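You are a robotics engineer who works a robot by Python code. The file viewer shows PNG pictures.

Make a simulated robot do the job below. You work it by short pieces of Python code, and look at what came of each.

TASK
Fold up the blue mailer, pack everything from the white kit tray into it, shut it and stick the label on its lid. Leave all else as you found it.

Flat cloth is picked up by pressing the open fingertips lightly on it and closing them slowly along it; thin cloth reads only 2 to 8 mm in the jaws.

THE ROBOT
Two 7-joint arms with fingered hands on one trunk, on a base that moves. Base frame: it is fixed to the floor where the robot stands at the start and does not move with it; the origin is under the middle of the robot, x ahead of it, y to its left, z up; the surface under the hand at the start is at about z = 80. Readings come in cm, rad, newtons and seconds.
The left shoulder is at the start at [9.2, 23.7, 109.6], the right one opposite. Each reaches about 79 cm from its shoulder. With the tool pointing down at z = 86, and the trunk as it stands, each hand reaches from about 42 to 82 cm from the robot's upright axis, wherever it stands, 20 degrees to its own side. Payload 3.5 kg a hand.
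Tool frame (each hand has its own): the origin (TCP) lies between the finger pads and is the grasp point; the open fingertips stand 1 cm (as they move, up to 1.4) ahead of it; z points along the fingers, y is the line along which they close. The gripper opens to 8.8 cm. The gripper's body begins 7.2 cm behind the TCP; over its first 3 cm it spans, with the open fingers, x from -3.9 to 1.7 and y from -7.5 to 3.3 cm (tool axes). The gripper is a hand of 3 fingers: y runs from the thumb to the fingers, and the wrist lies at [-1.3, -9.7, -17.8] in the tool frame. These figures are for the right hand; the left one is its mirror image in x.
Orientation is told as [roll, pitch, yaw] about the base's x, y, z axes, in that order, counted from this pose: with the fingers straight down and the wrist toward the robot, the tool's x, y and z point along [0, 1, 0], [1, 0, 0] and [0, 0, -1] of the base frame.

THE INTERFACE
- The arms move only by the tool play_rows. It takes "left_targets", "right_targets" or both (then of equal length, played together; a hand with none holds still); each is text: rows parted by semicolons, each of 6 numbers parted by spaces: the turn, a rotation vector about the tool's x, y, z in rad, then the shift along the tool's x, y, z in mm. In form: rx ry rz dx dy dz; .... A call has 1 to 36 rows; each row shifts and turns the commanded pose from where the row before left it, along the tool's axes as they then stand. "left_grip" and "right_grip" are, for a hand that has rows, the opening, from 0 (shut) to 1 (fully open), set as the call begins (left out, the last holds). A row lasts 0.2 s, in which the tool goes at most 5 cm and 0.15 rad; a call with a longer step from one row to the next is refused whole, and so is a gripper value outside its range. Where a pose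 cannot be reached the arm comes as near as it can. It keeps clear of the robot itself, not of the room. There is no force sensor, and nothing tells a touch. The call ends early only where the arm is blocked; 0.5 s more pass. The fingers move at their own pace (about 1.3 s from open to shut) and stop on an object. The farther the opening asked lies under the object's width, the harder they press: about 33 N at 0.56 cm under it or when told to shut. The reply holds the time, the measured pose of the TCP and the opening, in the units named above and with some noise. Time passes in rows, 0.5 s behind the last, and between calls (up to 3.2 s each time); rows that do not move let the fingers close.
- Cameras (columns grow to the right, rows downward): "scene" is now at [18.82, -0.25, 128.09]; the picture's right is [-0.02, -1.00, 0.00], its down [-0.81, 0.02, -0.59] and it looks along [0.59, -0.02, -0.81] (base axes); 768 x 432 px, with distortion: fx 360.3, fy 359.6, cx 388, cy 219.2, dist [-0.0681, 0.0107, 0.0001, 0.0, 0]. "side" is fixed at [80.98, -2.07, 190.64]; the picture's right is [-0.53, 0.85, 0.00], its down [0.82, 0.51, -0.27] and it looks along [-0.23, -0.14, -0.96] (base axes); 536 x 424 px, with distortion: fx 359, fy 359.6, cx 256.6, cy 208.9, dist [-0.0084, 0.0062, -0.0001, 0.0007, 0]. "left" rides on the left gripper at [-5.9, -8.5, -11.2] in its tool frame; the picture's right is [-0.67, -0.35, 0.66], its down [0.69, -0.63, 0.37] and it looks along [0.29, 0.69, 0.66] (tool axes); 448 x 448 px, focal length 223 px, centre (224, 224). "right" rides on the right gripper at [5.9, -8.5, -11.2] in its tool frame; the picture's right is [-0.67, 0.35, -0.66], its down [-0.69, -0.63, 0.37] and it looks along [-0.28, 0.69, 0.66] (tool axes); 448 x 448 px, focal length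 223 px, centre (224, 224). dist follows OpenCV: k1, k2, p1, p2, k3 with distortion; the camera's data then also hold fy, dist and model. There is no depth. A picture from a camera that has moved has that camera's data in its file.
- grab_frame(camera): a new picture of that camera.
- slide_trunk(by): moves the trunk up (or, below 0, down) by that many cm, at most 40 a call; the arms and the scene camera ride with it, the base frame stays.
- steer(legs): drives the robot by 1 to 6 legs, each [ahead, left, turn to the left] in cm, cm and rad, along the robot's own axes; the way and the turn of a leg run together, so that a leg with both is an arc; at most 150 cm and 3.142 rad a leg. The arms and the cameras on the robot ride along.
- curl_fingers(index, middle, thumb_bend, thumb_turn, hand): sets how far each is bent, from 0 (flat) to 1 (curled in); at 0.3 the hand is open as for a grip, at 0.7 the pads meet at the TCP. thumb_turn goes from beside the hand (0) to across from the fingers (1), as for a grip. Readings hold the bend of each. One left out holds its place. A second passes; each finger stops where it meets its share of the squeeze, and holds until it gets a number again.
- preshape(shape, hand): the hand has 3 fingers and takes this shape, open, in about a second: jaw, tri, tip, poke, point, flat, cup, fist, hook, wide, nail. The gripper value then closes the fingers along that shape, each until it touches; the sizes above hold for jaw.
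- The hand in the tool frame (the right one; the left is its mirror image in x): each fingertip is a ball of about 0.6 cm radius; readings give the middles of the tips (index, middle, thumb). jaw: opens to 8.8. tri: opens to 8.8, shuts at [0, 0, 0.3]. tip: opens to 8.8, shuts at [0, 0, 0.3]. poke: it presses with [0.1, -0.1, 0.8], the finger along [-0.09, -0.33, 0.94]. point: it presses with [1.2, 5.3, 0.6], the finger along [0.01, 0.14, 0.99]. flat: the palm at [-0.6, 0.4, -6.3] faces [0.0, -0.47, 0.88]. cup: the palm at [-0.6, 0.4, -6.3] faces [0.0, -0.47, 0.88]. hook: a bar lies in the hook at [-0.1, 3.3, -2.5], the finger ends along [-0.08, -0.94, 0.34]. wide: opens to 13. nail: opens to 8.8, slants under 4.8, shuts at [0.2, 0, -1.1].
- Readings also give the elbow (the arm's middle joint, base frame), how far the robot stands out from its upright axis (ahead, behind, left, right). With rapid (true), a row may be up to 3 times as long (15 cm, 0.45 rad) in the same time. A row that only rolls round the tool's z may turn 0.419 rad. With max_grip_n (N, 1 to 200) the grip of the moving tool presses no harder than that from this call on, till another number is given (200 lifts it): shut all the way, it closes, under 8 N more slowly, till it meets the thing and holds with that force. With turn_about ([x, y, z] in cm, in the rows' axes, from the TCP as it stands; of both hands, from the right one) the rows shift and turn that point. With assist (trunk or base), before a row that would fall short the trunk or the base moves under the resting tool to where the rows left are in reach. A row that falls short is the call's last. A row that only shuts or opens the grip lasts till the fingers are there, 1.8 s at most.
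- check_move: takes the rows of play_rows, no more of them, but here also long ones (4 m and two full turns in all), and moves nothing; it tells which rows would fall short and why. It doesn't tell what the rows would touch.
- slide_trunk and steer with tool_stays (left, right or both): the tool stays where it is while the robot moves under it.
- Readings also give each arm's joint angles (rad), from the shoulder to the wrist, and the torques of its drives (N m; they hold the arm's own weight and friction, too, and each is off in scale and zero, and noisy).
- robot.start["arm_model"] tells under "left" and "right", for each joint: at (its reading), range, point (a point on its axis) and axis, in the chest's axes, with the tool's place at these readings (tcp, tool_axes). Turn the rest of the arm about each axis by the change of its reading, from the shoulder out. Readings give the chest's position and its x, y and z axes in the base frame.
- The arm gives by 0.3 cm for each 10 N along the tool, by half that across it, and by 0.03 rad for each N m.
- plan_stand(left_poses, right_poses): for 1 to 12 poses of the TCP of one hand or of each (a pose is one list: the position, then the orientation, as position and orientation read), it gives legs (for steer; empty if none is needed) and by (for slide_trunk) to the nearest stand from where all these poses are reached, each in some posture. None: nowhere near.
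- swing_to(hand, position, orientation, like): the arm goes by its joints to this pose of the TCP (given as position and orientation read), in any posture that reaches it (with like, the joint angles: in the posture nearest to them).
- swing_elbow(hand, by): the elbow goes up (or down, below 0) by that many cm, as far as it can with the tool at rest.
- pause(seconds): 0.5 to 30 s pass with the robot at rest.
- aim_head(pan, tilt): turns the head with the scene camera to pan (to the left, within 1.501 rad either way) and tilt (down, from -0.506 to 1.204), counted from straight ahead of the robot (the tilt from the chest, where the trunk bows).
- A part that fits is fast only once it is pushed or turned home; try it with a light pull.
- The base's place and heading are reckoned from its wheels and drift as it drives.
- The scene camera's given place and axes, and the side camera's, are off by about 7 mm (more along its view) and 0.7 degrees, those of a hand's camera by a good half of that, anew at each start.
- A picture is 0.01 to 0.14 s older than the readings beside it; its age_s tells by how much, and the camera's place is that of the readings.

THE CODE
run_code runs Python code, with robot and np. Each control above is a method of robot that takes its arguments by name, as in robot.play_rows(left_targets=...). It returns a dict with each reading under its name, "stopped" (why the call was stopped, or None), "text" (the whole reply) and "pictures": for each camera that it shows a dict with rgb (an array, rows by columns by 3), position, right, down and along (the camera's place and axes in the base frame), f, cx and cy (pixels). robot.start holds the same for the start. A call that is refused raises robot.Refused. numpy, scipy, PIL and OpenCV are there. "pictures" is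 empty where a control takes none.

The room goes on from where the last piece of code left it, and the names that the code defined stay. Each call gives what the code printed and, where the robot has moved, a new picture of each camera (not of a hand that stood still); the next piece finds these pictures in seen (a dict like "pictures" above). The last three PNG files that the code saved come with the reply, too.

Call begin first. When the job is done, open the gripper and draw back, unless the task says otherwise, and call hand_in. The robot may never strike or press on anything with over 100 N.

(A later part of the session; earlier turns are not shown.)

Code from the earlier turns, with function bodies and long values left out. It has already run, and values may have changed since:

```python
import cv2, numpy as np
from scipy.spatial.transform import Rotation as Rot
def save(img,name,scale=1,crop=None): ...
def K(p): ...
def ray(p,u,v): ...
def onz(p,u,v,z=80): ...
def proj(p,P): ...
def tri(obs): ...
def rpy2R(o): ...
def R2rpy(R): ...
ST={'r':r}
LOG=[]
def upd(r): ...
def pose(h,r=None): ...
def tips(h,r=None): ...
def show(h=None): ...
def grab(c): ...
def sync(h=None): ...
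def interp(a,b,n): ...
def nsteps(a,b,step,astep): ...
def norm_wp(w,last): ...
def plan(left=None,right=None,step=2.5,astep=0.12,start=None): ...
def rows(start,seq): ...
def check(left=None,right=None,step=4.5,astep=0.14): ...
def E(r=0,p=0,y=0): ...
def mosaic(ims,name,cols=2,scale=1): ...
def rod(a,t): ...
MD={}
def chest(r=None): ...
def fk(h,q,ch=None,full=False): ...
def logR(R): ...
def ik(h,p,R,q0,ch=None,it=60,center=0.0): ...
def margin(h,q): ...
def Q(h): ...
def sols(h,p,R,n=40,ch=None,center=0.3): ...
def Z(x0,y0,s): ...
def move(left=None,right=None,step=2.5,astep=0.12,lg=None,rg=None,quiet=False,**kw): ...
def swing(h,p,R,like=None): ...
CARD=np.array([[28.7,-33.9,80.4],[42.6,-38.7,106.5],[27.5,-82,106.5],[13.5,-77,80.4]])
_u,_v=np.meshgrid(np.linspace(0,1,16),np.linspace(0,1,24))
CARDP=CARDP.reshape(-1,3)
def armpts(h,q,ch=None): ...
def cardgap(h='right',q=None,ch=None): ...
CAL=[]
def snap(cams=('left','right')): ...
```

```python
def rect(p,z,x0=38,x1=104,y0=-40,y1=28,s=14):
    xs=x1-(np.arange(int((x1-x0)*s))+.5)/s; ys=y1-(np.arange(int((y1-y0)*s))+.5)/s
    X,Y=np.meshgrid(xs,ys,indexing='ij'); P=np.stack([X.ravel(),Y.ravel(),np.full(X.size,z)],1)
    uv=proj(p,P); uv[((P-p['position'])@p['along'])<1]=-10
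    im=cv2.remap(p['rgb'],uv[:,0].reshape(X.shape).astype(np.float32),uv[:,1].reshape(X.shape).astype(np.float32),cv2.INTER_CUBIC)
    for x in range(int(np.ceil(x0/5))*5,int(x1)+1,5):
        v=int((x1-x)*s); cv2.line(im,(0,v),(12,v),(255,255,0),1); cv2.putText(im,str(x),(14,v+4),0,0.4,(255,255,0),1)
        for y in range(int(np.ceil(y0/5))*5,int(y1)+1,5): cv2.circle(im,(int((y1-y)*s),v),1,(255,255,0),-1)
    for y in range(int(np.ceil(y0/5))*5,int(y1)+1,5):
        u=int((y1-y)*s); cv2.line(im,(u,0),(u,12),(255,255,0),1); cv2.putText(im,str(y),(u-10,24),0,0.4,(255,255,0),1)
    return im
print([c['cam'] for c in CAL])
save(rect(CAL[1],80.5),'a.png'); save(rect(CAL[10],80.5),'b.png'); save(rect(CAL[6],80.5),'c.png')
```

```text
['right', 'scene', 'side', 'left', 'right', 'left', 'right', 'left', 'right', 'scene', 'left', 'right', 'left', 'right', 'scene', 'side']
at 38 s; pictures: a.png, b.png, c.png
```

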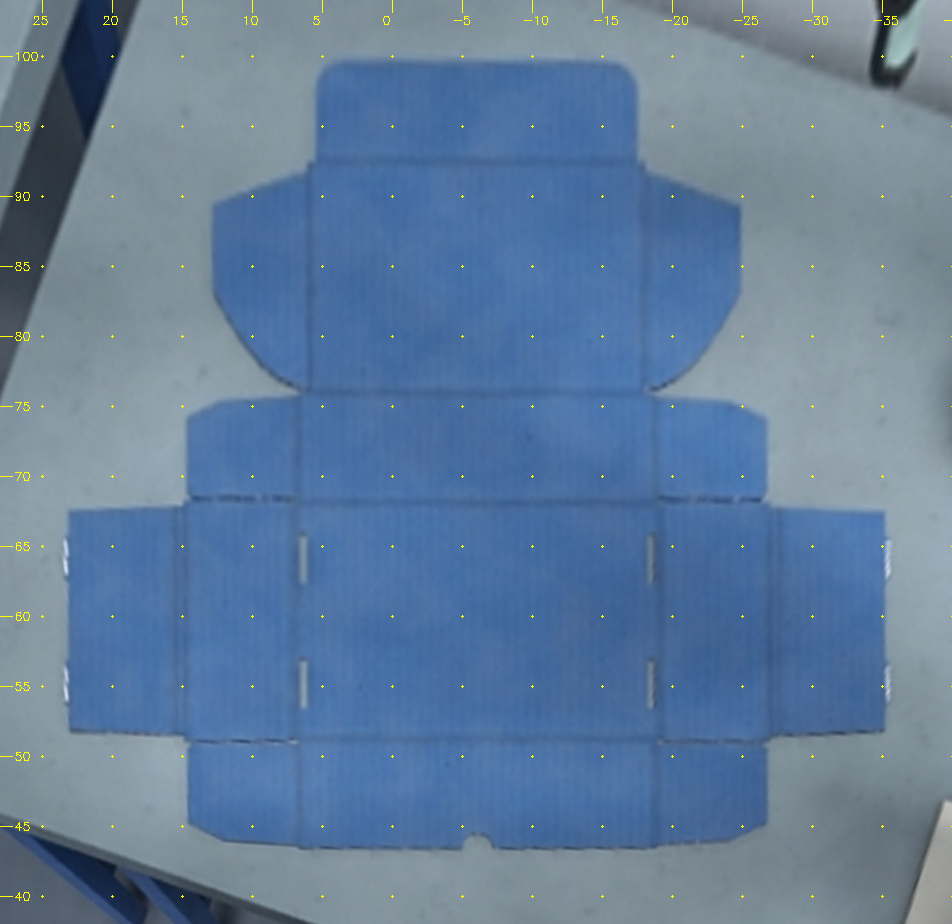

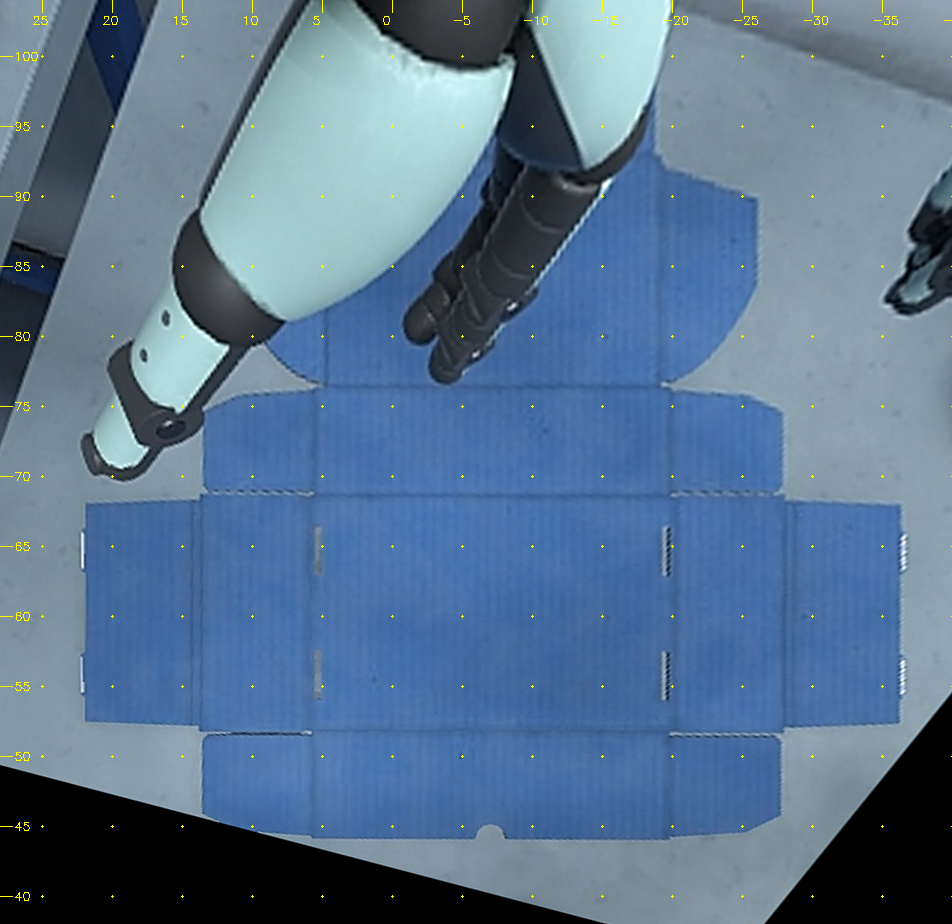

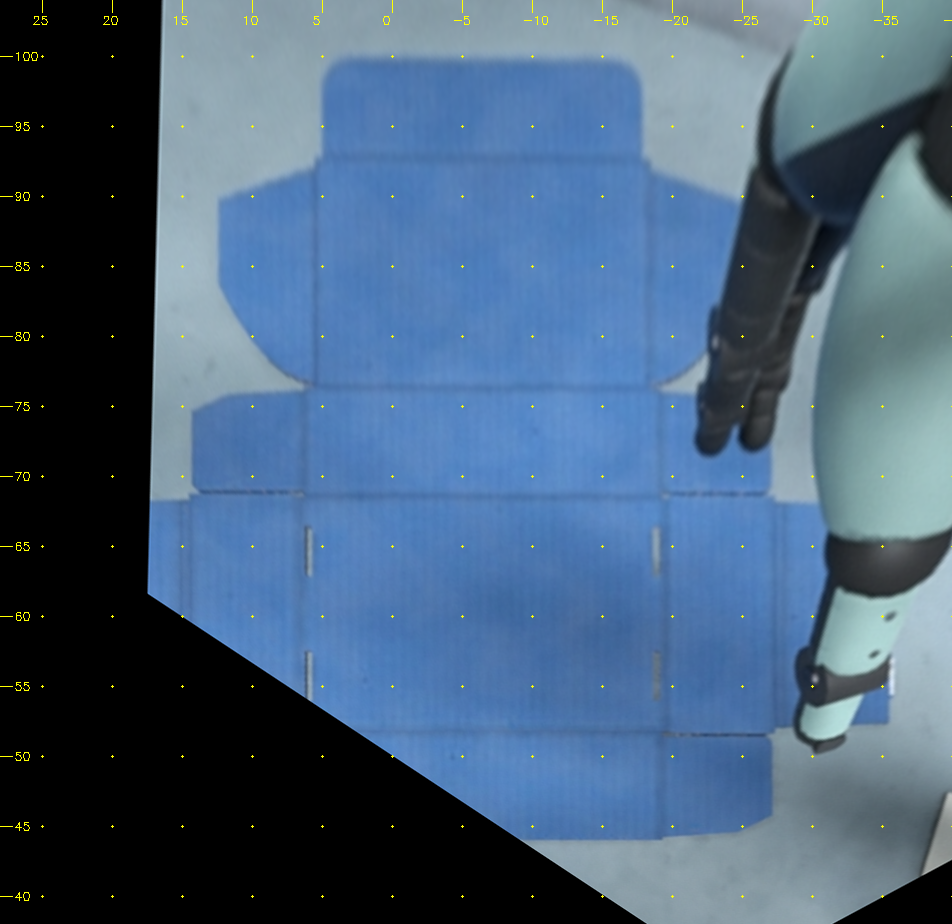

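```python
from scipy.optimize import least_squares
def rect0(p,z,cx,cy,hw,s=14):
    n=int(2*hw*s); g=hw-(np.arange(n)+.5)/s
    X,Y=np.meshgrid(cx+g,cy+g,indexing='ij'); P=np.stack([X.ravel(),Y.ravel(),np.full(X.size,z)],1)
    uv=proj(p,P); H,W=p['rgb'].shape[:2]
    if (((P-p['position'])@p['along'])<1).any(): return None
    c=proj(p,[cx,cy,z])[0]
    if not(6<c[0]<W-6 and 6<c[1]<H-6): return None
    im=cv2.remap(p['rgb'],uv[:,0].reshape(X.shape).astype(np.float32),uv[:,1].reshape(X.shape).astype(np.float32),cv2.INTER_CUBIC,borderMode=cv2.BORDER_REPLICATE).astype(np.float32)
    return cv2.GaussianBlur((im[...,2]-im[...,0])/(im.sum(2)+30),(0,0),1.5)
LM=[(67.5,23.1),(51.7,23.1),(67.5,-35.2),(51.7,-35.2),(44,-6.2),(45,14.4),(45,-26.6),(51.2,14.8),(51.2,-27),(68.2,14.8),(68.2,-27),(74.6,14.2),(74.6,-26.4),(76,7),(76,-19),(89.4,12.8),(89.4,-24.9),(92,5.8),(92,-18),(99,4.7),(99,-17),(64,6.3),(55.1,6.3),(64,-18.5),(55.1,-18.5)]
OBS=[]
for j,(x,y) in enumerate(LM):
    T=rect0(CAL[1],80.5,x,y,2.5)
    for i,p in enumerate(CAL):
        I=rect0(p,80.5,x,y,4.5)
        if I is None: continue
        m=cv2.matchTemplate(I,T,cv2.TM_CCOEFF_NORMED); _,mx,_,(a,b)=cv2.minMaxLoc(m)
        if mx<(0.93 if j<21 else 0.8) or a in(0,m.shape[1]-1) or b in(0,m.shape[0]-1): continue
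        da=(m[b,a-1]-m[b,a+1])/(2*(m[b,a-1]-2*mx+m[b,a+1])); db=(m[b-1,a]-m[b+1,a])/(2*(m[b-1,a]-2*mx+m[b+1,a]))
        P=[x-(b+db-28)/14,y-(a+da-28)/14,80.5]
        OBS.append((i,j,proj(p,P)[0]))
print(len(OBS),np.bincount([o[0] for o in OBS]),np.bincount([o[1] for o in OBS]))
CN=['left','right','scene','side']
def corr(p,x):
    M=np.stack([p['right'],p['down'],p['along']],1); U,_,Vt=np.linalg.svd(M); M=U@Vt
    M2=M@Rot.from_rotvec(x[3:6]).as_matrix(); q=dict(p); q['position']=p['position']+M@x[:3]; q['right'],q['down'],q['along']=M2.T; return q
def res(x,flat):
    C={c:x[6*k:6*k+6] for k,c in enumerate(CN)}; X=x[24:].reshape(-1,3)
    ps=[corr(p,C[p['cam']]) for p in CAL]
    r=[proj(ps[i],X[j])[0]-uv for i,j,uv in OBS]
    pr=[np.r_[C[c][:3]/(0.4 if k<2 else 0.9),C[c][3:]/(0.007 if k<2 else 0.013)]*0.4 for k,c in enumerate(CN)]
    return np.concatenate(r+pr+[(X[:,2]-X[:,2].mean())*flat])
x0=np.r_[np.zeros(24),np.array([[a,b,80.5] for a,b in LM]).ravel()]
for flat in (0.5,10):
    so=least_squares(res,x0,args=(flat,),loss='soft_l1',f_scale=0.5)
    print('rms',np.sqrt(np.mean(so.fun[:2*len(OBS)]**2)))
    for k,c in enumerate(CN): print(c,so.x[6*k:6*k+3],np.degrees(so.x[6*k+3:6*k+6]))
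    X=so.x[24:].reshape(-1,3); print(X[:,2]); print((X[:,:2]-LM).mean(0))
print(X)
```

```text
283 [16 25 22 15 17 11 16 17 17 22 19 17 11 13 22 23] [11  9 10  8  9  9  8 11  8 14 14 15 13 12 11 12 11 12 10 13 10 16 15 11 11]
rms 0.5335244001676929
left [-0.04 -0.02 -0.14] [-0.3   0.27  0.06]
right [ 0.16  0.26 -0.01] [-0.13  0.08 -0.05]
scene [ 0.58 -0.76  0.09] [-0.32  0.09  0.  ]
side [ 0.15  0.95 -0.29] [-0.03 -0.36 -0.12]
[80.35 80.38 80.33 80.28 80.28 80.35 80.3  80.31 80.22 80.39 80.15 80.39 80.19 80.33 80.25 80.36 80.21 80.28 80.21 80.32 80.24 80.33 80.33 80.3  80.34]
[ 0.5  -0.77]
rms 0.5360666195020578
left [-0.03  0.04 -0.15] [-0.22  0.27  0.03]
right [ 0.15  0.22 -0.01] [-0.18  0.1  -0.07]
scene [ 0.47 -0.73  0.09] [-0.3   0.18 -0.02]
side [ 0.13  1.03 -0.28] [ 0.01 -0.35 -0.07]
[80.3  80.31 80.31 80.31 80.29 80.3  80.31 80.29 80.29 80.32 80.26 80.32 80.28 80.31 80.3  80.31 80.29 80.29 80.29 80.31 80.29 80.3  80.3  80.3  80.32]
[ 0.49 -0.77]
[[ 67.96  22.44  80.3 ]
 [ 52.19  22.54  80.31]
 [ 67.99 -36.11  80.31]
 [ 52.17 -36.16  80.31]
 [ 44.47  -6.93  80.29]
 [ 45.48  13.82  80.3 ]
 [ 45.42 -27.5   80.31]
 [ 51.69  14.17  80.29]
 [ 51.66 -27.89  80.29]
 [ 68.68  14.1   80.32]
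 [ 68.77 -27.85  80.26]
 [ 75.05  13.51  80.32]
 [ 75.16 -27.22  80.28]
 [ 76.49   6.27  80.31]
 [ 76.56 -19.86  80.3 ]
 [ 89.84  12.06  80.31]
 [ 89.96 -25.75  80.29]
 [ 92.46   5.04  80.29]
 [ 92.54 -18.81  80.29]
 [ 99.43   3.94  80.31]
 [ 99.51 -17.79  80.29]
 [ 64.53   5.61  80.3 ]
 [ 55.61   5.65  80.3 ]
 [ 64.53 -19.28  80.3 ]
 [ 55.59 -19.33  80.32]]
at 38 s; pictures: none, as the robot has not moved
```

```python
CC={c:so.x[6*k:6*k+6].copy() for k,c in enumerate(CN)}
def grab(c):
    p=corr(robot.grab_frame(camera=c)['pictures'][c],CC[c]); p['cam']=c; p['st']=LOG[-1]; return p
def simpath(h,seq,q=None,ch=None,center=0.0):
    q=Q(h) if q is None else q; out=[]
    for p,R in seq:
        q,e=ik(h,p-np.array([0.35,0,-0.1]),R,q,ch,30,center); out.append((q,e))
    return out
def pre(left=None,right=None,step=2.5,astep=0.12):
    P=plan(left,right,step,astep)
    for h in P:
        o=simpath(h,P[h]); print('pre',h,'maxerr %.2f'%max(e for q,e in o),'min margin %.2f'%min(margin(h,q) for q,e in o),'card %.1f'%(min(cardgap(h,q) for q,e in o)),'qend',o[-1][0])
move(left=[([55,20,105],E(0,0,-25))],right=[([58,-15,105],E(0,0,45))])
a=np.radians(25)
Rv=np.stack([[-np.cos(a),0,np.sin(a)],[0,1,0],[-np.sin(a),0,-np.cos(a)]],1)
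print(np.linalg.det(Rv),seen['scene']['position'])
pre(right=[([50,-3,126],Rv)]); check(right=[([50,-3,126],Rv)])
```

```text
left at [ 54.75  20.26 105.24] err [-0.25  0.26  0.24] rot err [-0.2 -0.1  0.2] w 8.79 elb [30.6, 49.92, 123.56] mg 0.26
right at [ 58.12 -15.12 105.16] err [ 0.12 -0.12  0.16] rot err [-0.  -0.1 -0.1] w 8.81 elb [35.33, -46.07, 126.97] mg 0.48
0.9999999999999999 [ 21.83  -0.67 138.78]
pre right maxerr 1.85 min margin 0.00 card 14.7 qend [ 1.64  0.73 -0.73  1.44  2.86 -2.01  0.53]
every row is in reach
right fingertips at the last pose, as now bent (base frame): [[49.4, 2.0, 126.0], [50.8, 2.0, 125.2], [50.0, -8.0, 125.9]]
at 40 s; pictures: scene, right, left, side
```

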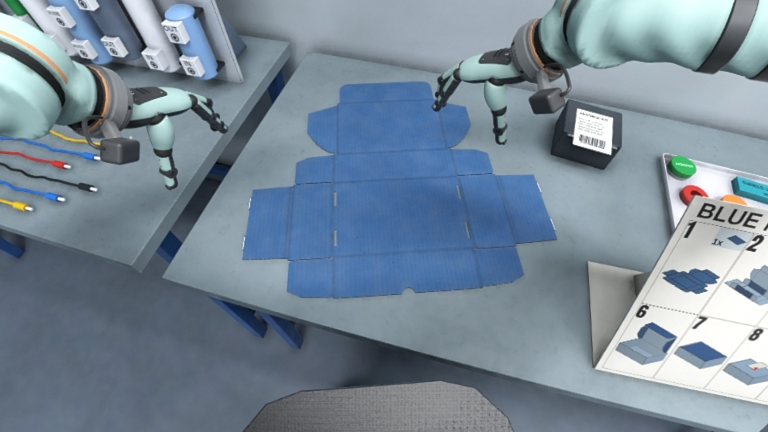

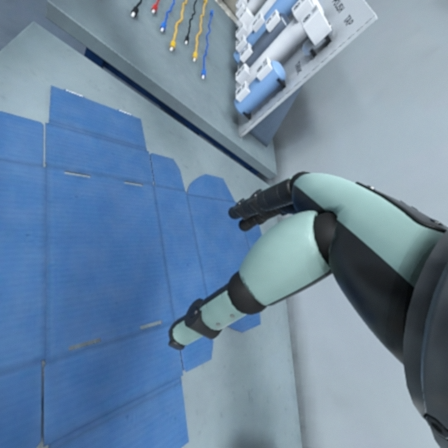

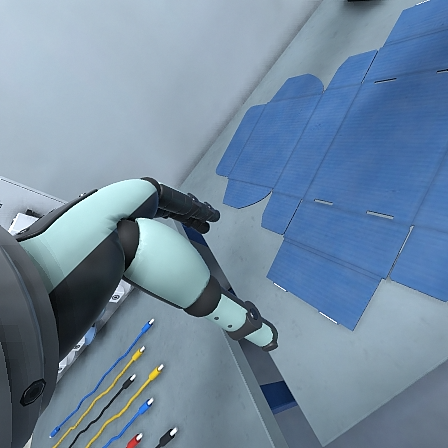

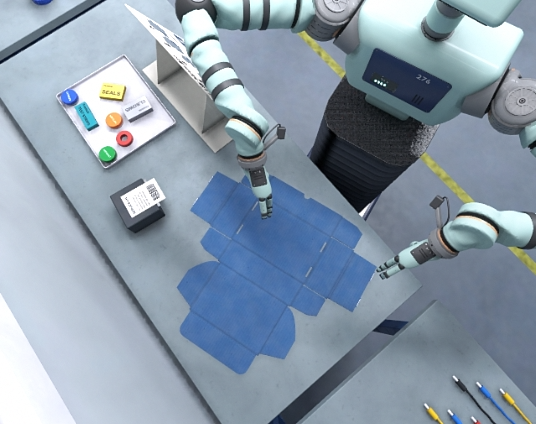

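```python
move(right=[([48,-1,126],Rv)],step=4)
upd(robot.aim_head(pan=0,tilt=0.25))
def handview(p,h,s=24,x=0):
    pp,R=pose(h); ys=np.arange(-10,11,1/s); zs=np.arange(-15,3,1/s)
    Yg,Zg=np.meshgrid(ys,zs); P=pp+np.stack([np.full(Yg.size,x),Yg.ravel(),Zg.ravel()],1)@R.T
    uv=proj(p,P); im=cv2.remap(p['rgb'],uv[:,0].reshape(Yg.shape).astype(np.float32),uv[:,1].reshape(Yg.shape).astype(np.float32),cv2.INTER_CUBIC)
    for y in range(-10,11,2):
        for z in range(-14,3,2): cv2.circle(im,(int((y+10)*s),int((z+15)*s)),2 if (y and z) else 3,(255,0,0) if (y==0 or z==0) else (255,255,0),-1)
    for t in ST['r'][h+'_fingertips']: cv2.circle(im,(int((t[1]+10)*s),int((t[2]+15)*s)),int(.6*s),(0,255,0),1)
    return im
def grip(h,g,**kw):
    return upd(robot.play_rows(**{h+'_targets':'0 0 0 0 0 0',h+'_grip':float(g)},**kw))
HV=[]
def hv(name):
    im=handview(grab('scene'),'right'); cv2.putText(im,name,(5,20),0,0.7,(255,0,0),2); HV.append(im); print(name,ST['r']['right_fingertips'],ST['r']['right_bend'],ST['r']['right_gripper_width'])
hv('jaw open')
grip('right',0.5);hv('jaw .5')
grip('right',0.0,max_grip_n=10);hv('jaw 0')
upd(robot.preshape(shape='nail',hand='right'));grip('right',0.54);hv('nail .54')
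grip('right',0.3);hv('nail .3')
grip('right',0.0);hv('nail 0')
mosaic(HV,'a.png',3)
HV=[]
for sh in ('point','poke','flat','hook','wide','fist'):
    upd(robot.preshape(shape=sh,hand='right'));hv(sh)
mosaic(HV,'b.png',3)
```

```text
right at [ 48.05  -0.84 125.82] err [ 0.05  0.16 -0.18] rot err [-0.5 -0.2  0.2] w 8.81 elb [44.66, -31.81, 127.22] mg -0.02
jaw open [[0.46, 5.07, 0.23], [-0.93, 4.93, 0.29], [-0.03, -5.0, 0.09]] [0.3, 0.3, 0.3, 0.97] 8.81
jaw .5 [[0.46, 2.8, 0.35], [-0.96, 2.78, 0.31], [-0.01, -2.72, 0.33]] [0.5, 0.5, 0.5, 1.0] 4.35
jaw 0 [[0.55, 0.31, 0.34], [-0.88, 0.34, 0.34], [0.01, -0.49, 0.37]] [0.7, 0.71, 0.7, 1.0] 0.0
nail .54 [[0.09, 2.68, -0.99], [-0.7, -0.29, -4.09], [0.02, -2.88, -1.01]] [0.58, 0.94, 0.38, 1.0] 4.51
nail .3 [[0.13, 1.86, -1.04], [-0.69, -0.36, -3.96], [0.08, -2.05, -1.12]] [0.69, 0.93, 0.5, 1.0] 2.64
nail 0 [[0.32, 0.37, -1.02], [-0.69, -0.36, -3.96], [0.16, -0.57, -1.11]] [0.75, 0.93, 0.56, 1.0] 0.0
point [[1.13, 5.41, 0.05], [-0.79, -0.6, -4.26], [1.64, 2.87, -2.21]] [0.27, 0.96, 0.95, 0.56] 0.0
poke [[0.14, 0.5, 0.44], [-0.72, -0.35, -3.6], [0.87, 0.17, -3.29]] [0.68, 0.9, 1.0, 0.95] 0.0
flat [[0.82, 7.53, -1.42], [-0.95, 8.3, -1.02], [3.68, 4.58, -3.92]] [0.05, 0.05, 0.35, 0.15] 8.05
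hook [[0.71, 2.91, -1.26], [-0.88, 3.45, -0.67], [4.03, 4.2, -3.54]] [0.58, 0.48, 0.74, 0.16] 4.01
wide [[0.47, 7.0, -1.21], [-0.95, 6.84, -0.97], [0.7, -6.45, -0.69]] [0.14, 0.18, 0.02, 0.79] 10.78
fist [[0.51, -0.51, -4.72], [-0.81, -0.6, -4.53], [1.82, 1.66, -1.7]] [0.98, 0.98, 0.89, 0.63] 0.0
at 62 s; pictures: scene, right, side, a.png, b.png
```

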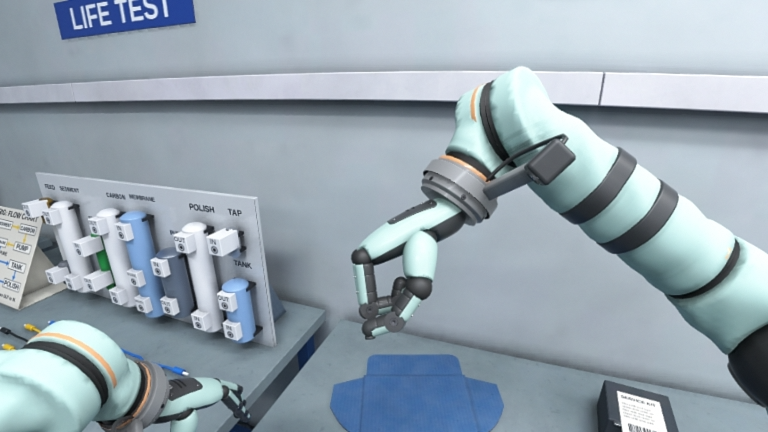

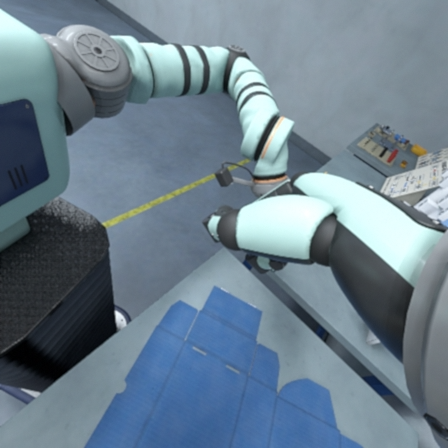

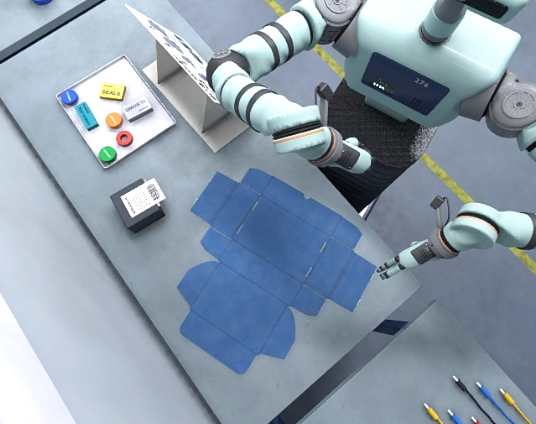

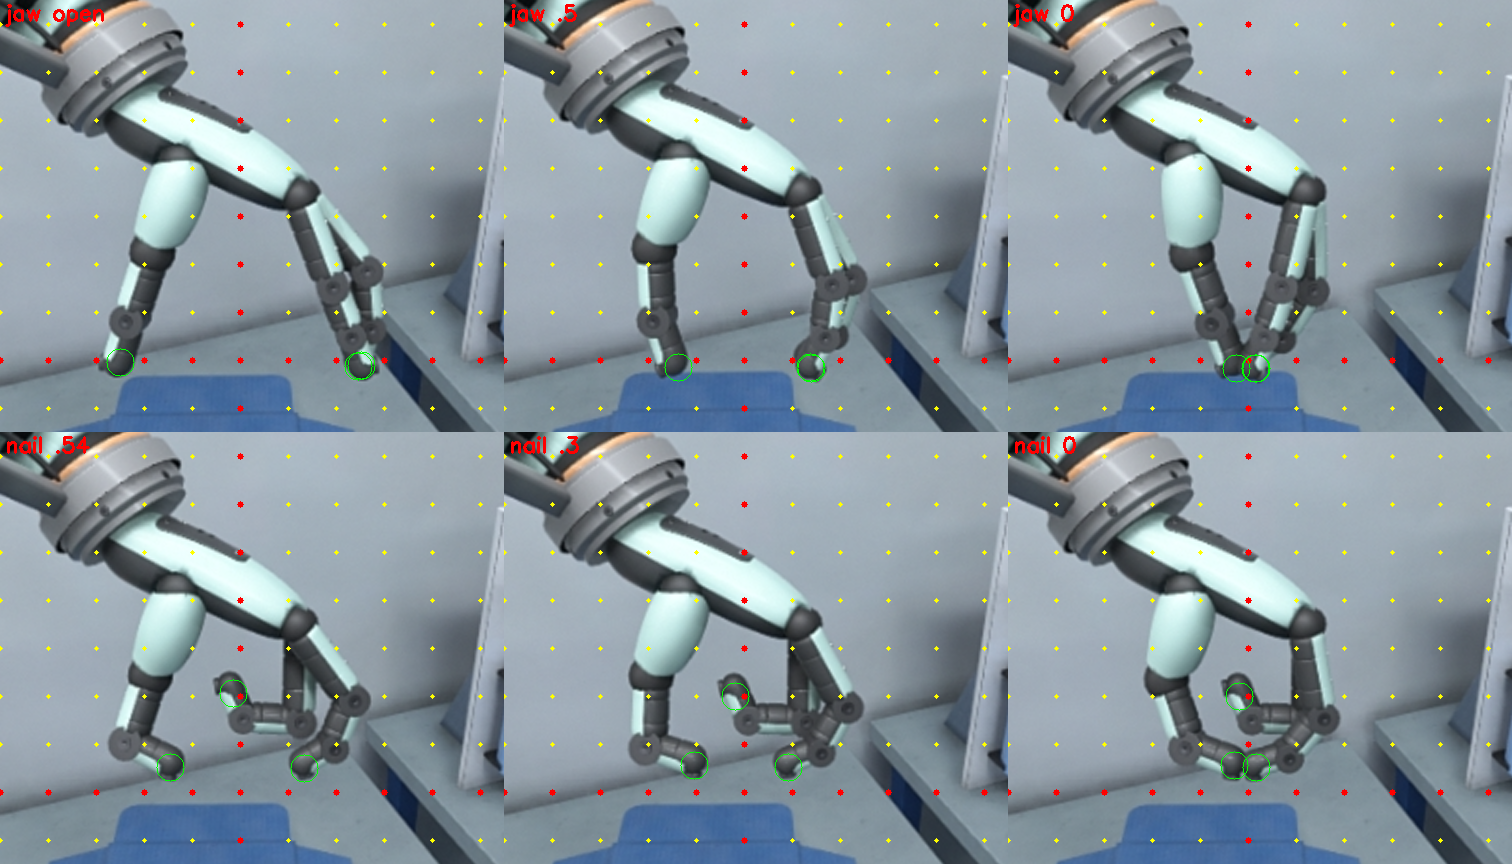

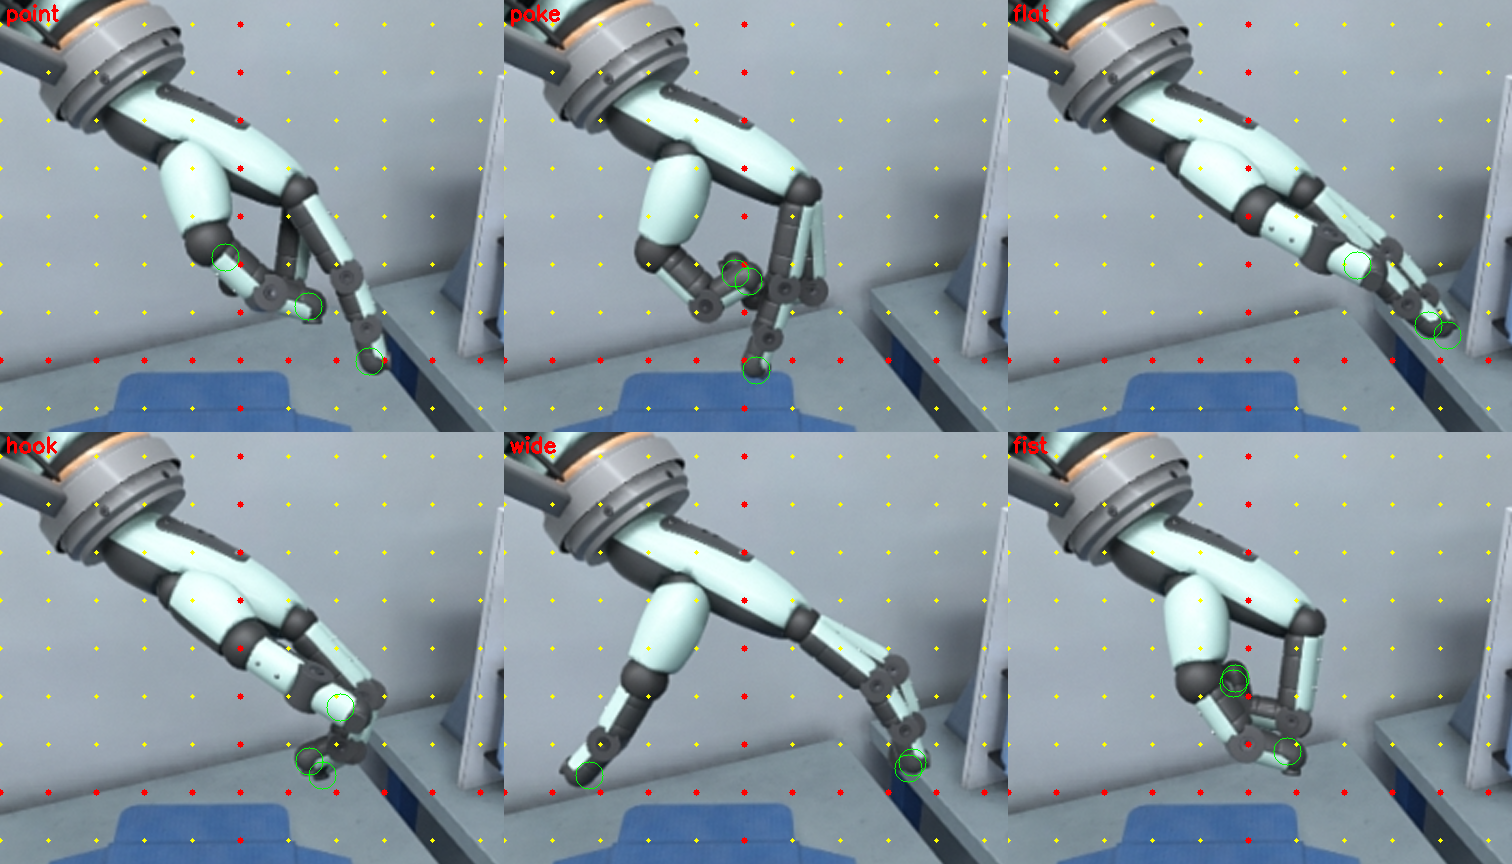

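```python
upd(robot.aim_head(pan=-0.08,tilt=1.0))
upd(robot.preshape(shape='nail',hand='right'));grip('right',0.54)
move(right=[([58,-18,110],E(0,0,45))],step=4)
pre(right=[([48,-13,95],E(0,-5,0)),([46,-13,81],E(0,-5,0))],left=[([62,0,95],E(0,0,-90)),([62,0,81],E(0,0,-90))])
check(right=[([48,-13,95],E(0,-5,0)),([46,-13,81],E(0,-5,0))],left=[([62,0,95],E(0,0,-90)),([62,0,81],E(0,0,-90))])
show()
```

```text
right at [ 58.13 -18.11 110.04] err [ 0.13 -0.11  0.04] rot err [-0.   0.1 -0. ] w 4.77 elb [34.96, -46.79, 117.96] mg 0.53
pre left maxerr 0.00 min margin 0.33 card 40.0 qend [ 1.07  0.38 -1.06  1.02  1.91 -1.13 -0.7 ]
pre right maxerr 0.00 min margin 0.04 card -0.5 qend [ 0.66  0.83 -1.33  2.23  0.54 -1.78  2.13]
every row is in reach
left fingertips at the last pose, as now bent (base frame): [[61.3, -4.9, 81.0], [62.7, -5.0, 80.9], [61.8, 5.0, 81.1]]
right fingertips at the last pose, as now bent (base frame): [[49.1, -13.2, 82.3], [45.6, -13.8, 84.8], [43.1, -13.2, 81.8]]
left pos [ 54.62  20.26 105.27] rpy [ -0.1  -0.1 -24.8] w 8.79 jaw [0.3, 0.3, 0.3, 0.97] 
   q [1.203, 1.424, -0.995, 2.255, 1.557, -1.248, 1.145] elb [30.71, 49.78, 123.29] 
   tips [[58.84, 17.75, 105.1], [59.54, 18.97, 104.96], [50.06, 22.42, 105.16]]
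right pos [ 58.13 -18.11 110.04] rpy [ 0.1  0.1 45. ] w 4.77 nail [0.55, 0.93, 0.38, 1.0] 
   q [1.066, 1.157, -0.581, 1.986, 1.911, -1.553, 0.668] elb [34.96, -46.79, 117.96] 
   tips [[60.28, -15.97, 111.15], [58.42, -18.8, 113.96], [56.05, -20.19, 111.15]]
t 69.1 base [10.23, 0.2, 0.005] chest [10.12, -0.1, 120.09]
at 69 s; pictures: scene, right, side
```

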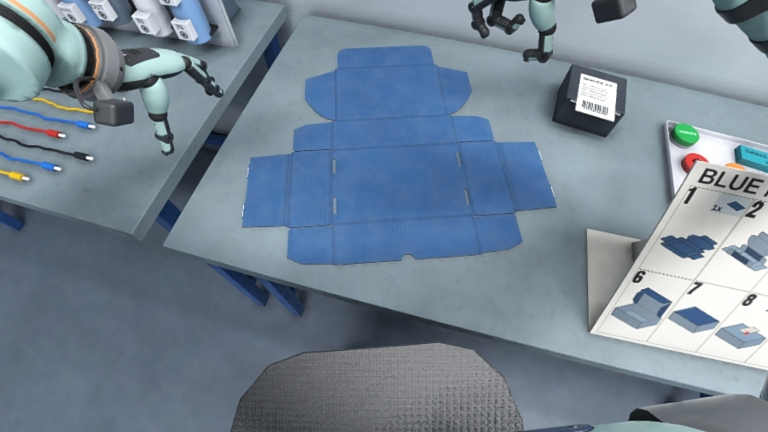

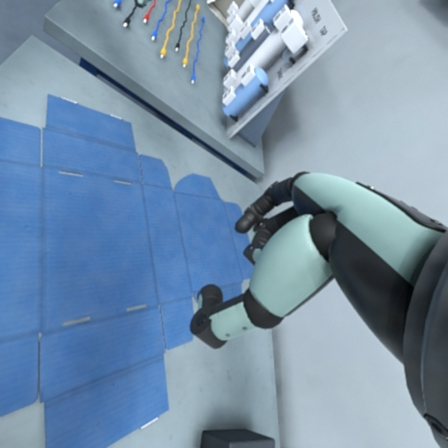

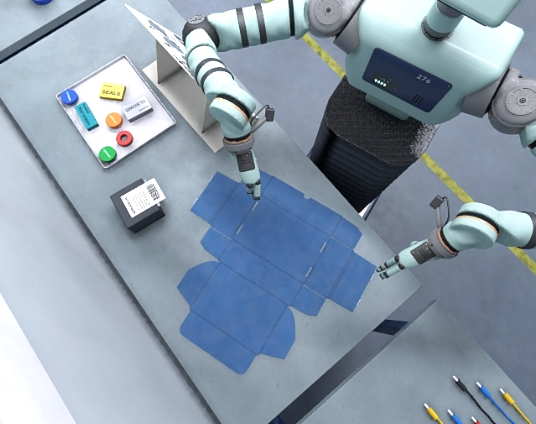

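```python
def family(h,p,R,q0,ch=None,n=14,d=0.2):
    p=np.array(p,float)-[0.35,0,-0.1]; m=MD[h]; lo,hi=m['lo'].copy(),m['hi'].copy()
    q,e=ik(h,p,R,q0,ch,100); out=[q] if e<0.1 else []
    for sg in (1,-1):
        qq=q.copy(); prev=None; part=[]
        for i in range(n):
            a,Ra,P,Ax=fk(h,qq,ch,True); J=np.vstack([np.cross(Ax,a-P).T/30,Ax.T]); v=np.linalg.svd(J)[2][-1]
            if prev is None: v=v*sg*np.sign((np.cross(Ax[:3],P[3]-P[:3]).T@v[:3])[2])
            elif v@prev<0: v=-v
            prev=v; q2,e=ik(h,p,R,np.clip(qq+d*v,lo,hi),ch,30)
            if e>0.1 or np.abs(q2-qq).max()<0.02: break
            qq=q2; part.append(qq)
        out=out+part if sg==1 else part[::-1]+out
    return out
def fam(h,p,R,q0=None,ch=None,every=2):
    print(h,p,np.degrees(R2rpy(R)).round())
    for q in family(h,p,R,Q(h) if q0 is None else q0,ch)[::every]: print('   ',q,'mg %.2f card %.1f'%(margin(h,q),cardgap(h,q,ch)),fk(h,q,ch,True)[2][3].round())
fam('right',[46,-10,81],E(0,-5,0),[1.2,1.1,-1.6,2.2,0.6,-1.4,2])
fam('right',[62,-10,81],E(0,0,90),[1.4,1.1,-1.4,1.5,1.9,-1.0,-0.3])
fam('right',[62,-10,81],E(0,0,45),[1.4,1.1,-1.4,1.5,1.9,-1.0,0.3])
fam('left',[46,-2,81],E(0,-5,0),[1.2,1.1,-1.6,2.2,0.6,-1.4,2])
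```

```text
right [46, -10, 81] [ 0. -5.  0.]
    [-0.22 -0.14 -0.44  2.15 -0.01 -1.43  0.66] mg 0.26 card 18.5 [  8. -19.  91.]
    [-0.11  0.06 -0.54  2.15  0.08 -1.55  0.93] mg 0.36 card 15.3 [ 10. -24.  90.]
    [ 0.01  0.25 -0.66  2.16  0.18 -1.66  1.2 ] mg 0.35 card 11.5 [ 14. -30.  90.]
    [ 0.15  0.42 -0.8   2.17  0.29 -1.75  1.47] mg 0.34 card 8.0 [ 18. -34.  92.]
    [ 0.32  0.56 -0.97  2.18  0.4  -1.82  1.73] mg 0.34 card 4.4 [ 23. -37.  94.]
    [ 0.51  0.67 -1.16  2.18  0.51 -1.86  1.98] mg 0.33 card 1.4 [ 28. -39.  98.]
    [ 0.72  0.73 -1.37  2.19  0.6  -1.87  2.21] mg 0.33 card -0.7 [ 33. -40. 102.]
    [ 0.95  0.75 -1.61  2.19  0.67 -1.86  2.43] mg 0.32 card -1.8 [ 37. -39. 106.]
    [ 1.18  0.72 -1.84  2.19  0.74 -1.82  2.64] mg 0.33 card -1.2 [ 41. -36. 110.]
    [ 1.4   0.63 -2.06  2.18  0.78 -1.75  2.85] mg 0.15 card 4.6 [ 44. -32. 115.]
    [ 1.54  0.53 -2.21  2.18  0.81 -1.68  3.  ] mg 0.00 card 9.5 [ 45. -29. 118.]
right [62, -10, 81] [ 0.  0. 90.]
    [ 0.79 -0.21  0.54  1.14  1.01 -2.19 -0.86] mg 0.19 card 14.6 [ 34. -16.  98.]
    [ 0.73 -0.07  0.27  1.14  1.22 -2.1  -0.76] mg 0.33 card 10.8 [ 34. -20.  97.]
    [ 0.71  0.09  0.    1.14  1.4  -1.95 -0.7 ] mg 0.49 card 6.8 [ 35. -24.  97.]
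    [ 0.73  0.26 -0.26  1.14  1.57 -1.77 -0.68] mg 0.66 card 3.2 [ 35. -28.  98.]
    [ 0.79  0.4  -0.52  1.14  1.72 -1.57 -0.7 ] mg 0.81 card 0.5 [ 37. -31. 100.]
    [ 0.88  0.53 -0.78  1.15  1.88 -1.36 -0.74] mg 0.93 card -1.2 [ 38. -34. 103.]
    [ 0.99  0.62 -1.05  1.16  2.04 -1.17 -0.81] mg 0.82 card -1.8 [ 40. -35. 106.]
    [ 1.12  0.67 -1.31  1.16  2.22 -1.   -0.91] mg 0.64 card -1.2 [ 41. -35. 110.]
    [ 1.24  0.69 -1.56  1.16  2.44 -0.86 -1.04] mg 0.43 card 1.1 [ 43. -35. 112.]
    [ 1.36  0.68 -1.78  1.16  2.68 -0.76 -1.21] mg 0.18 card 3.9 [ 44. -34. 115.]
    [ 1.43  0.66 -1.92  1.16  2.86 -0.71 -1.33] mg 0.00 card 5.8 [ 44. -33. 116.]
right [62, -10, 81] [ 0.  0. 45.]
    [ 0.5  -0.25  0.26  1.52  0.69 -1.7  -0.33] mg 0.15 card 14.3 [ 27. -16.  94.]
    [ 0.47 -0.05  0.02  1.52  0.84 -1.63 -0.15] mg 0.36 card 9.5 [ 28. -21.  93.]
    [ 0.49  0.17 -0.22  1.52  0.97 -1.5   0.01] mg 0.57 card 4.5 [ 29. -27.  94.]
    [ 0.56  0.37 -0.45  1.52  1.06 -1.34  0.15] mg 0.78 card 0.7 [ 31. -32.  96.]
    [ 0.67  0.55 -0.7   1.53  1.12 -1.15  0.28] mg 0.95 card -1.2 [ 33. -36.  99.]
    [ 0.81  0.69 -0.96  1.54  1.16 -0.96  0.39] mg 0.98 card -2.4 [ 36. -38. 103.]
    [ 0.98  0.77 -1.24  1.54  1.16 -0.78  0.51] mg 0.97 card -2.3 [ 38. -39. 108.]
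    [ 1.16  0.8  -1.51  1.55  1.13 -0.6   0.64] mg 0.97 card -0.7 [ 41. -38. 112.]
    [ 1.33  0.79 -1.76  1.55  1.04 -0.44  0.82] mg 0.81 card 2.7 [ 42. -37. 116.]
    [ 1.46  0.76 -1.96  1.54  0.88 -0.32  1.06] mg 0.61 card 5.7 [ 44. -35. 118.]
    [ 1.55  0.72 -2.09  1.54  0.66 -0.25  1.34] mg 0.47 card 7.7 [ 44. -34. 120.]
    [ 1.6   0.68 -2.18  1.54  0.42 -0.21  1.64] mg 0.38 card 8.9 [ 45. -32. 121.]
    [ 1.64  0.65 -2.25  1.54  0.17 -0.2   1.94] mg 0.31 card 9.9 [ 45. -31. 122.]
    [ 1.68  0.62 -2.32  1.53 -0.08 -0.2   2.24] mg 0.25 card 10.8 [ 45. -30. 123.]
    [ 1.72  0.58 -2.39  1.53 -0.32 -0.21  2.55] mg 0.18 card 11.8 [ 46. -29. 123.]
left [46, -2, 81] [ 0. -5.  0.]
    [-0.18 -0.36 -0.65  1.88 -0.35 -1.4   0.83] mg 0.04 card 25.4 [ 9. 12. 93.]
    [-0.04 -0.2  -0.73  1.89 -0.2  -1.57  1.06] mg 0.20 card 25.4 [12. 16. 91.]
    [ 0.11 -0.06 -0.83  1.9  -0.03 -1.73  1.3 ] mg 0.34 card 25.4 [16. 20. 90.]
    [ 0.25  0.07 -0.93  1.91  0.15 -1.86  1.55] mg 0.47 card 25.4 [21. 23. 90.]
    [ 0.41  0.17 -1.06  1.91  0.33 -1.97  1.79] mg 0.58 card 25.4 [25. 26. 92.]
    [ 0.59  0.26 -1.2   1.92  0.52 -2.05  2.04] mg 0.60 card 25.4 [30. 27. 94.]
    [ 0.78  0.32 -1.36  1.92  0.69 -2.08  2.28] mg 0.59 card 25.4 [35. 28. 98.]
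    [ 1.    0.35 -1.55  1.92  0.85 -2.05  2.51] mg 0.49 card 25.4 [ 39.  27. 102.]
    [ 1.23  0.33 -1.75  1.92  0.97 -1.96  2.71] mg 0.29 card 25.4 [ 43.  25. 108.]
    [ 1.46  0.26 -1.95  1.92  1.06 -1.81  2.88] mg 0.12 card 25.4 [ 45.  21. 114.]
    [ 1.64  0.17 -2.09  1.91  1.1  -1.66  3.  ] mg 0.00 card 25.4 [ 45.  17. 118.]
at 69 s; pictures: none, as the robot has not moved
```

```python
print(onz(grab('scene'),165,246,80),onz(grab('scene'),306,15,80),onz(grab('scene'),700,370,80))
upd(robot.steer(legs=[[8.3,21,-0.335]]))
upd(robot.aim_head(pan=-0.15,tilt=0.95))
sync();show();print(cardgap())
```

```text
[49.66 36.23 80.  ] [115.31  12.85  80.  ] [ 21.31 -51.6   80.  ]
left pos [ 70.47  23.18 105.26] rpy [ -0.1  -0.1 -43.9] w 8.79 jaw [0.3, 0.3, 0.3, 0.97] 
   q [1.203, 1.424, -0.995, 2.255, 1.557, -1.248, 1.145] elb [57.74, 58.77, 123.52] 
   tips [[73.63, 19.43, 105.09], [74.69, 20.34, 104.95], [66.88, 26.71, 105.15]]
right pos [ 61.08 -14.2  110.  ] rpy [ 0.1  0.1 25.8] w 4.77 nail [0.55, 0.93, 0.38, 1.0] 
   q [1.065, 1.159, -0.581, 1.986, 1.909, -1.552, 0.665] elb [29.68, -33.67, 117.92] 
   tips [[63.81, -12.88, 111.11], [61.13, -14.95, 113.92], [58.43, -15.49, 111.11]]
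t 72.4 base [21.59, 18.51, -0.33] chest [21.81, 18.65, 120.03]
11.789601282443247
at 72 s; pictures: scene, right, left, side
```

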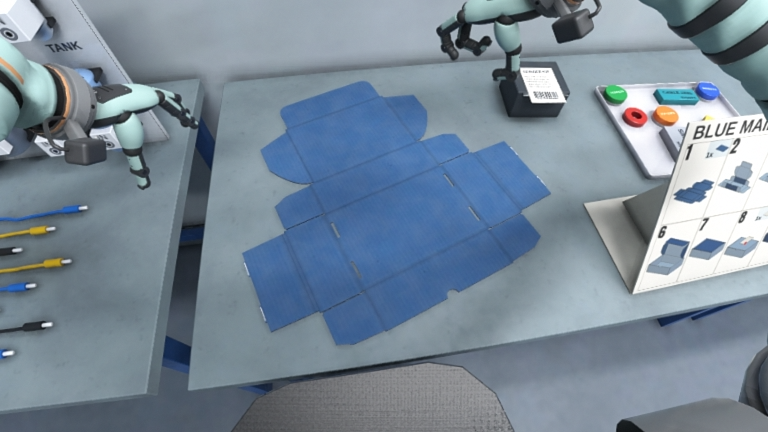

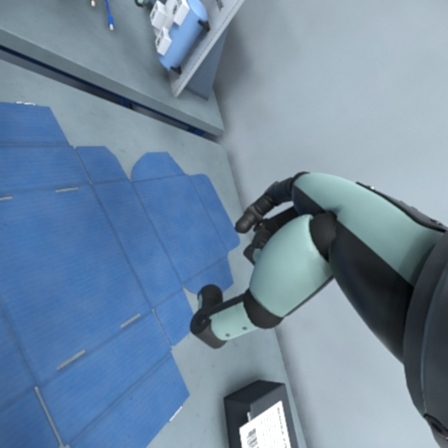

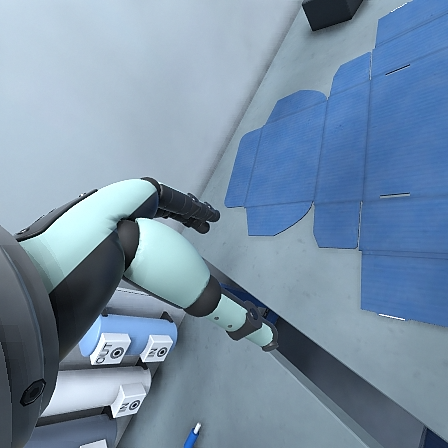

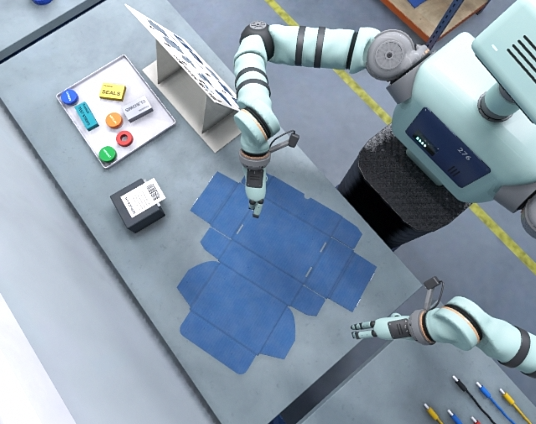

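```python
upd(robot.steer(legs=[[-2,1,0]])); sync()
# box model: u ahead, v left, w up; origin floor centre, mid-board
HD,HW=8.45,13.0
def hinge(p,a,deg):
    R=rod(np.array(a,float),np.radians(deg)); T=np.eye(4); T[:3,:3]=R; T[:3,3]=np.array(p,float)-R@np.array(p,float); return T
def panels(b):
    g=lambda k:b.get(k,0.)
    T0=np.eye(4); T0[:3,:3]=Rot.from_euler('xyz',[g('roll'),g('pitch'),g('yaw')],degrees=True).as_matrix(); T0[:3,3]=[b['x'],b['y'],b.get('z',80.15)]
    o={}
    o['floor']=(T0,[(-HD,-HW),(-HD,HW),(HD,HW),(HD,-HW)])
    TF=T0@hinge([-HD,0,0],[0,1,0],g('F')); o['F']=(TF,[(-HD,-12.6),(-16.1,-12.6),(-16.1,-1.1),(-15.1,-.5),(-15.1,.5),(-16.1,1.1),(-16.1,12.6),(-HD,12.6)])
    TB=T0@hinge([HD,0,0],[0,-1,0],g('B')); o['B']=(TB,[(HD,-12.6),(16.25,-12.6),(16.25,12.6),(HD,12.6)])
    TL=TB@hinge([16.25,0,0],[0,-1,0],g('L')); o['L']=(TL,[(16.25,-11.9),(32.45,-11.9),(32.45,11.9),(16.25,11.9)])
    TT=TL@hinge([32.45,0,0],[0,-1,0],g('T')); o['T']=(TT,[(32.45,-11.4),(38,-11.4),(39.1,-10.9),(39.55,-9.7),(39.55,9.7),(39.1,10.9),(38,11.4),(32.45,11.4)])
    for n,s in (('l',1),('r',-1)):
        ax=[s,0,0]
        o['EF'+n]=(TF@hinge([0,12.6*s,0],ax,g('EF'+n)),[(-8.7,12.6*s),(-8.7,20.7*s),(-14.4,20.7*s),(-15.55,17.9*s),(-15.9,12.6*s)])
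        o['EB'+n]=(TB@hinge([0,12.6*s,0],ax,g('EB'+n)),[(8.7,12.6*s),(8.7,20.7*s),(14.4,20.7*s),(15.55,17.9*s),(15.9,12.6*s)])
        TS=T0@hinge([0,HW*s,0],ax,g('S'+n)); o['S'+n]=(TS,[(-HD,HW*s),(-HD,20.9*s),(HD,20.9*s),(HD,HW*s)])
        TM=TS@hinge([0,20.9*s,0],ax,g('I'+n)/2); TI=TM@hinge([0,21.5*s,0],ax,g('I'+n)/2)
        o['I'+n]=(TI,[(-8.1,21.5*s),(-7.75,29.1*s),(7.75,29.1*s),(8.1,21.5*s)])
        o['W'+n]=(TL@hinge([0,11.9*s,0],ax,g('W'+n)),[(16.45,11.9*s),(16.6,13*s),(17.6,14.8*s),(20,17*s),(23.4,18.9*s),(29.5,18.9*s),(31.7,11.9*s)])
    return {k:(np.array([[u,v,0,1] for u,v in pts])@T.T)[:,:3] for k,(T,pts) in o.items()},{k:T for k,(T,_) in o.items()}
def overlay(p,b,scale=2,crop=None,only=None,col=(255,255,0)):
    im=p['rgb']; x0,y0=(crop[:2] if crop else (0,0))
    if crop: im=im[crop[1]:crop[3],crop[0]:crop[2]]
    im=cv2.resize(im,None,fx=scale,fy=scale,interpolation=cv2.INTER_CUBIC)
    if b is None: return im
    for k,P in panels(b)[0].items():
        if only and k not in only: continue
        P=np.vstack([np.linspace(P[i],P[(i+1)%len(P)],6) for i in range(len(P))])
        ok=((P-p['position'])@p['along'])>2
        uv=((proj(p,P)-[x0,y0]+.5)*scale-.5)
        for i in range(len(P)-1):
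            if ok[i] and ok[i+1] and np.abs(uv[i:i+2]).max()<5000: cv2.line(im,tuple((uv[i]*16).astype(int)),tuple((uv[i+1]*16).astype(int)),col,1,cv2.LINE_AA,4)
    return im
BX=dict(x=60.1,y=-6.85,yaw=0.)
s=grab('scene');d=grab('side')
save(overlay(s,BX,3,(220,60,580,360)),'a.png'); save(overlay(d,BX,4,(160,150,400,390)),'b.png')
```

```text
at 74 s; pictures: scene, right, left, side, a.png, b.png
```

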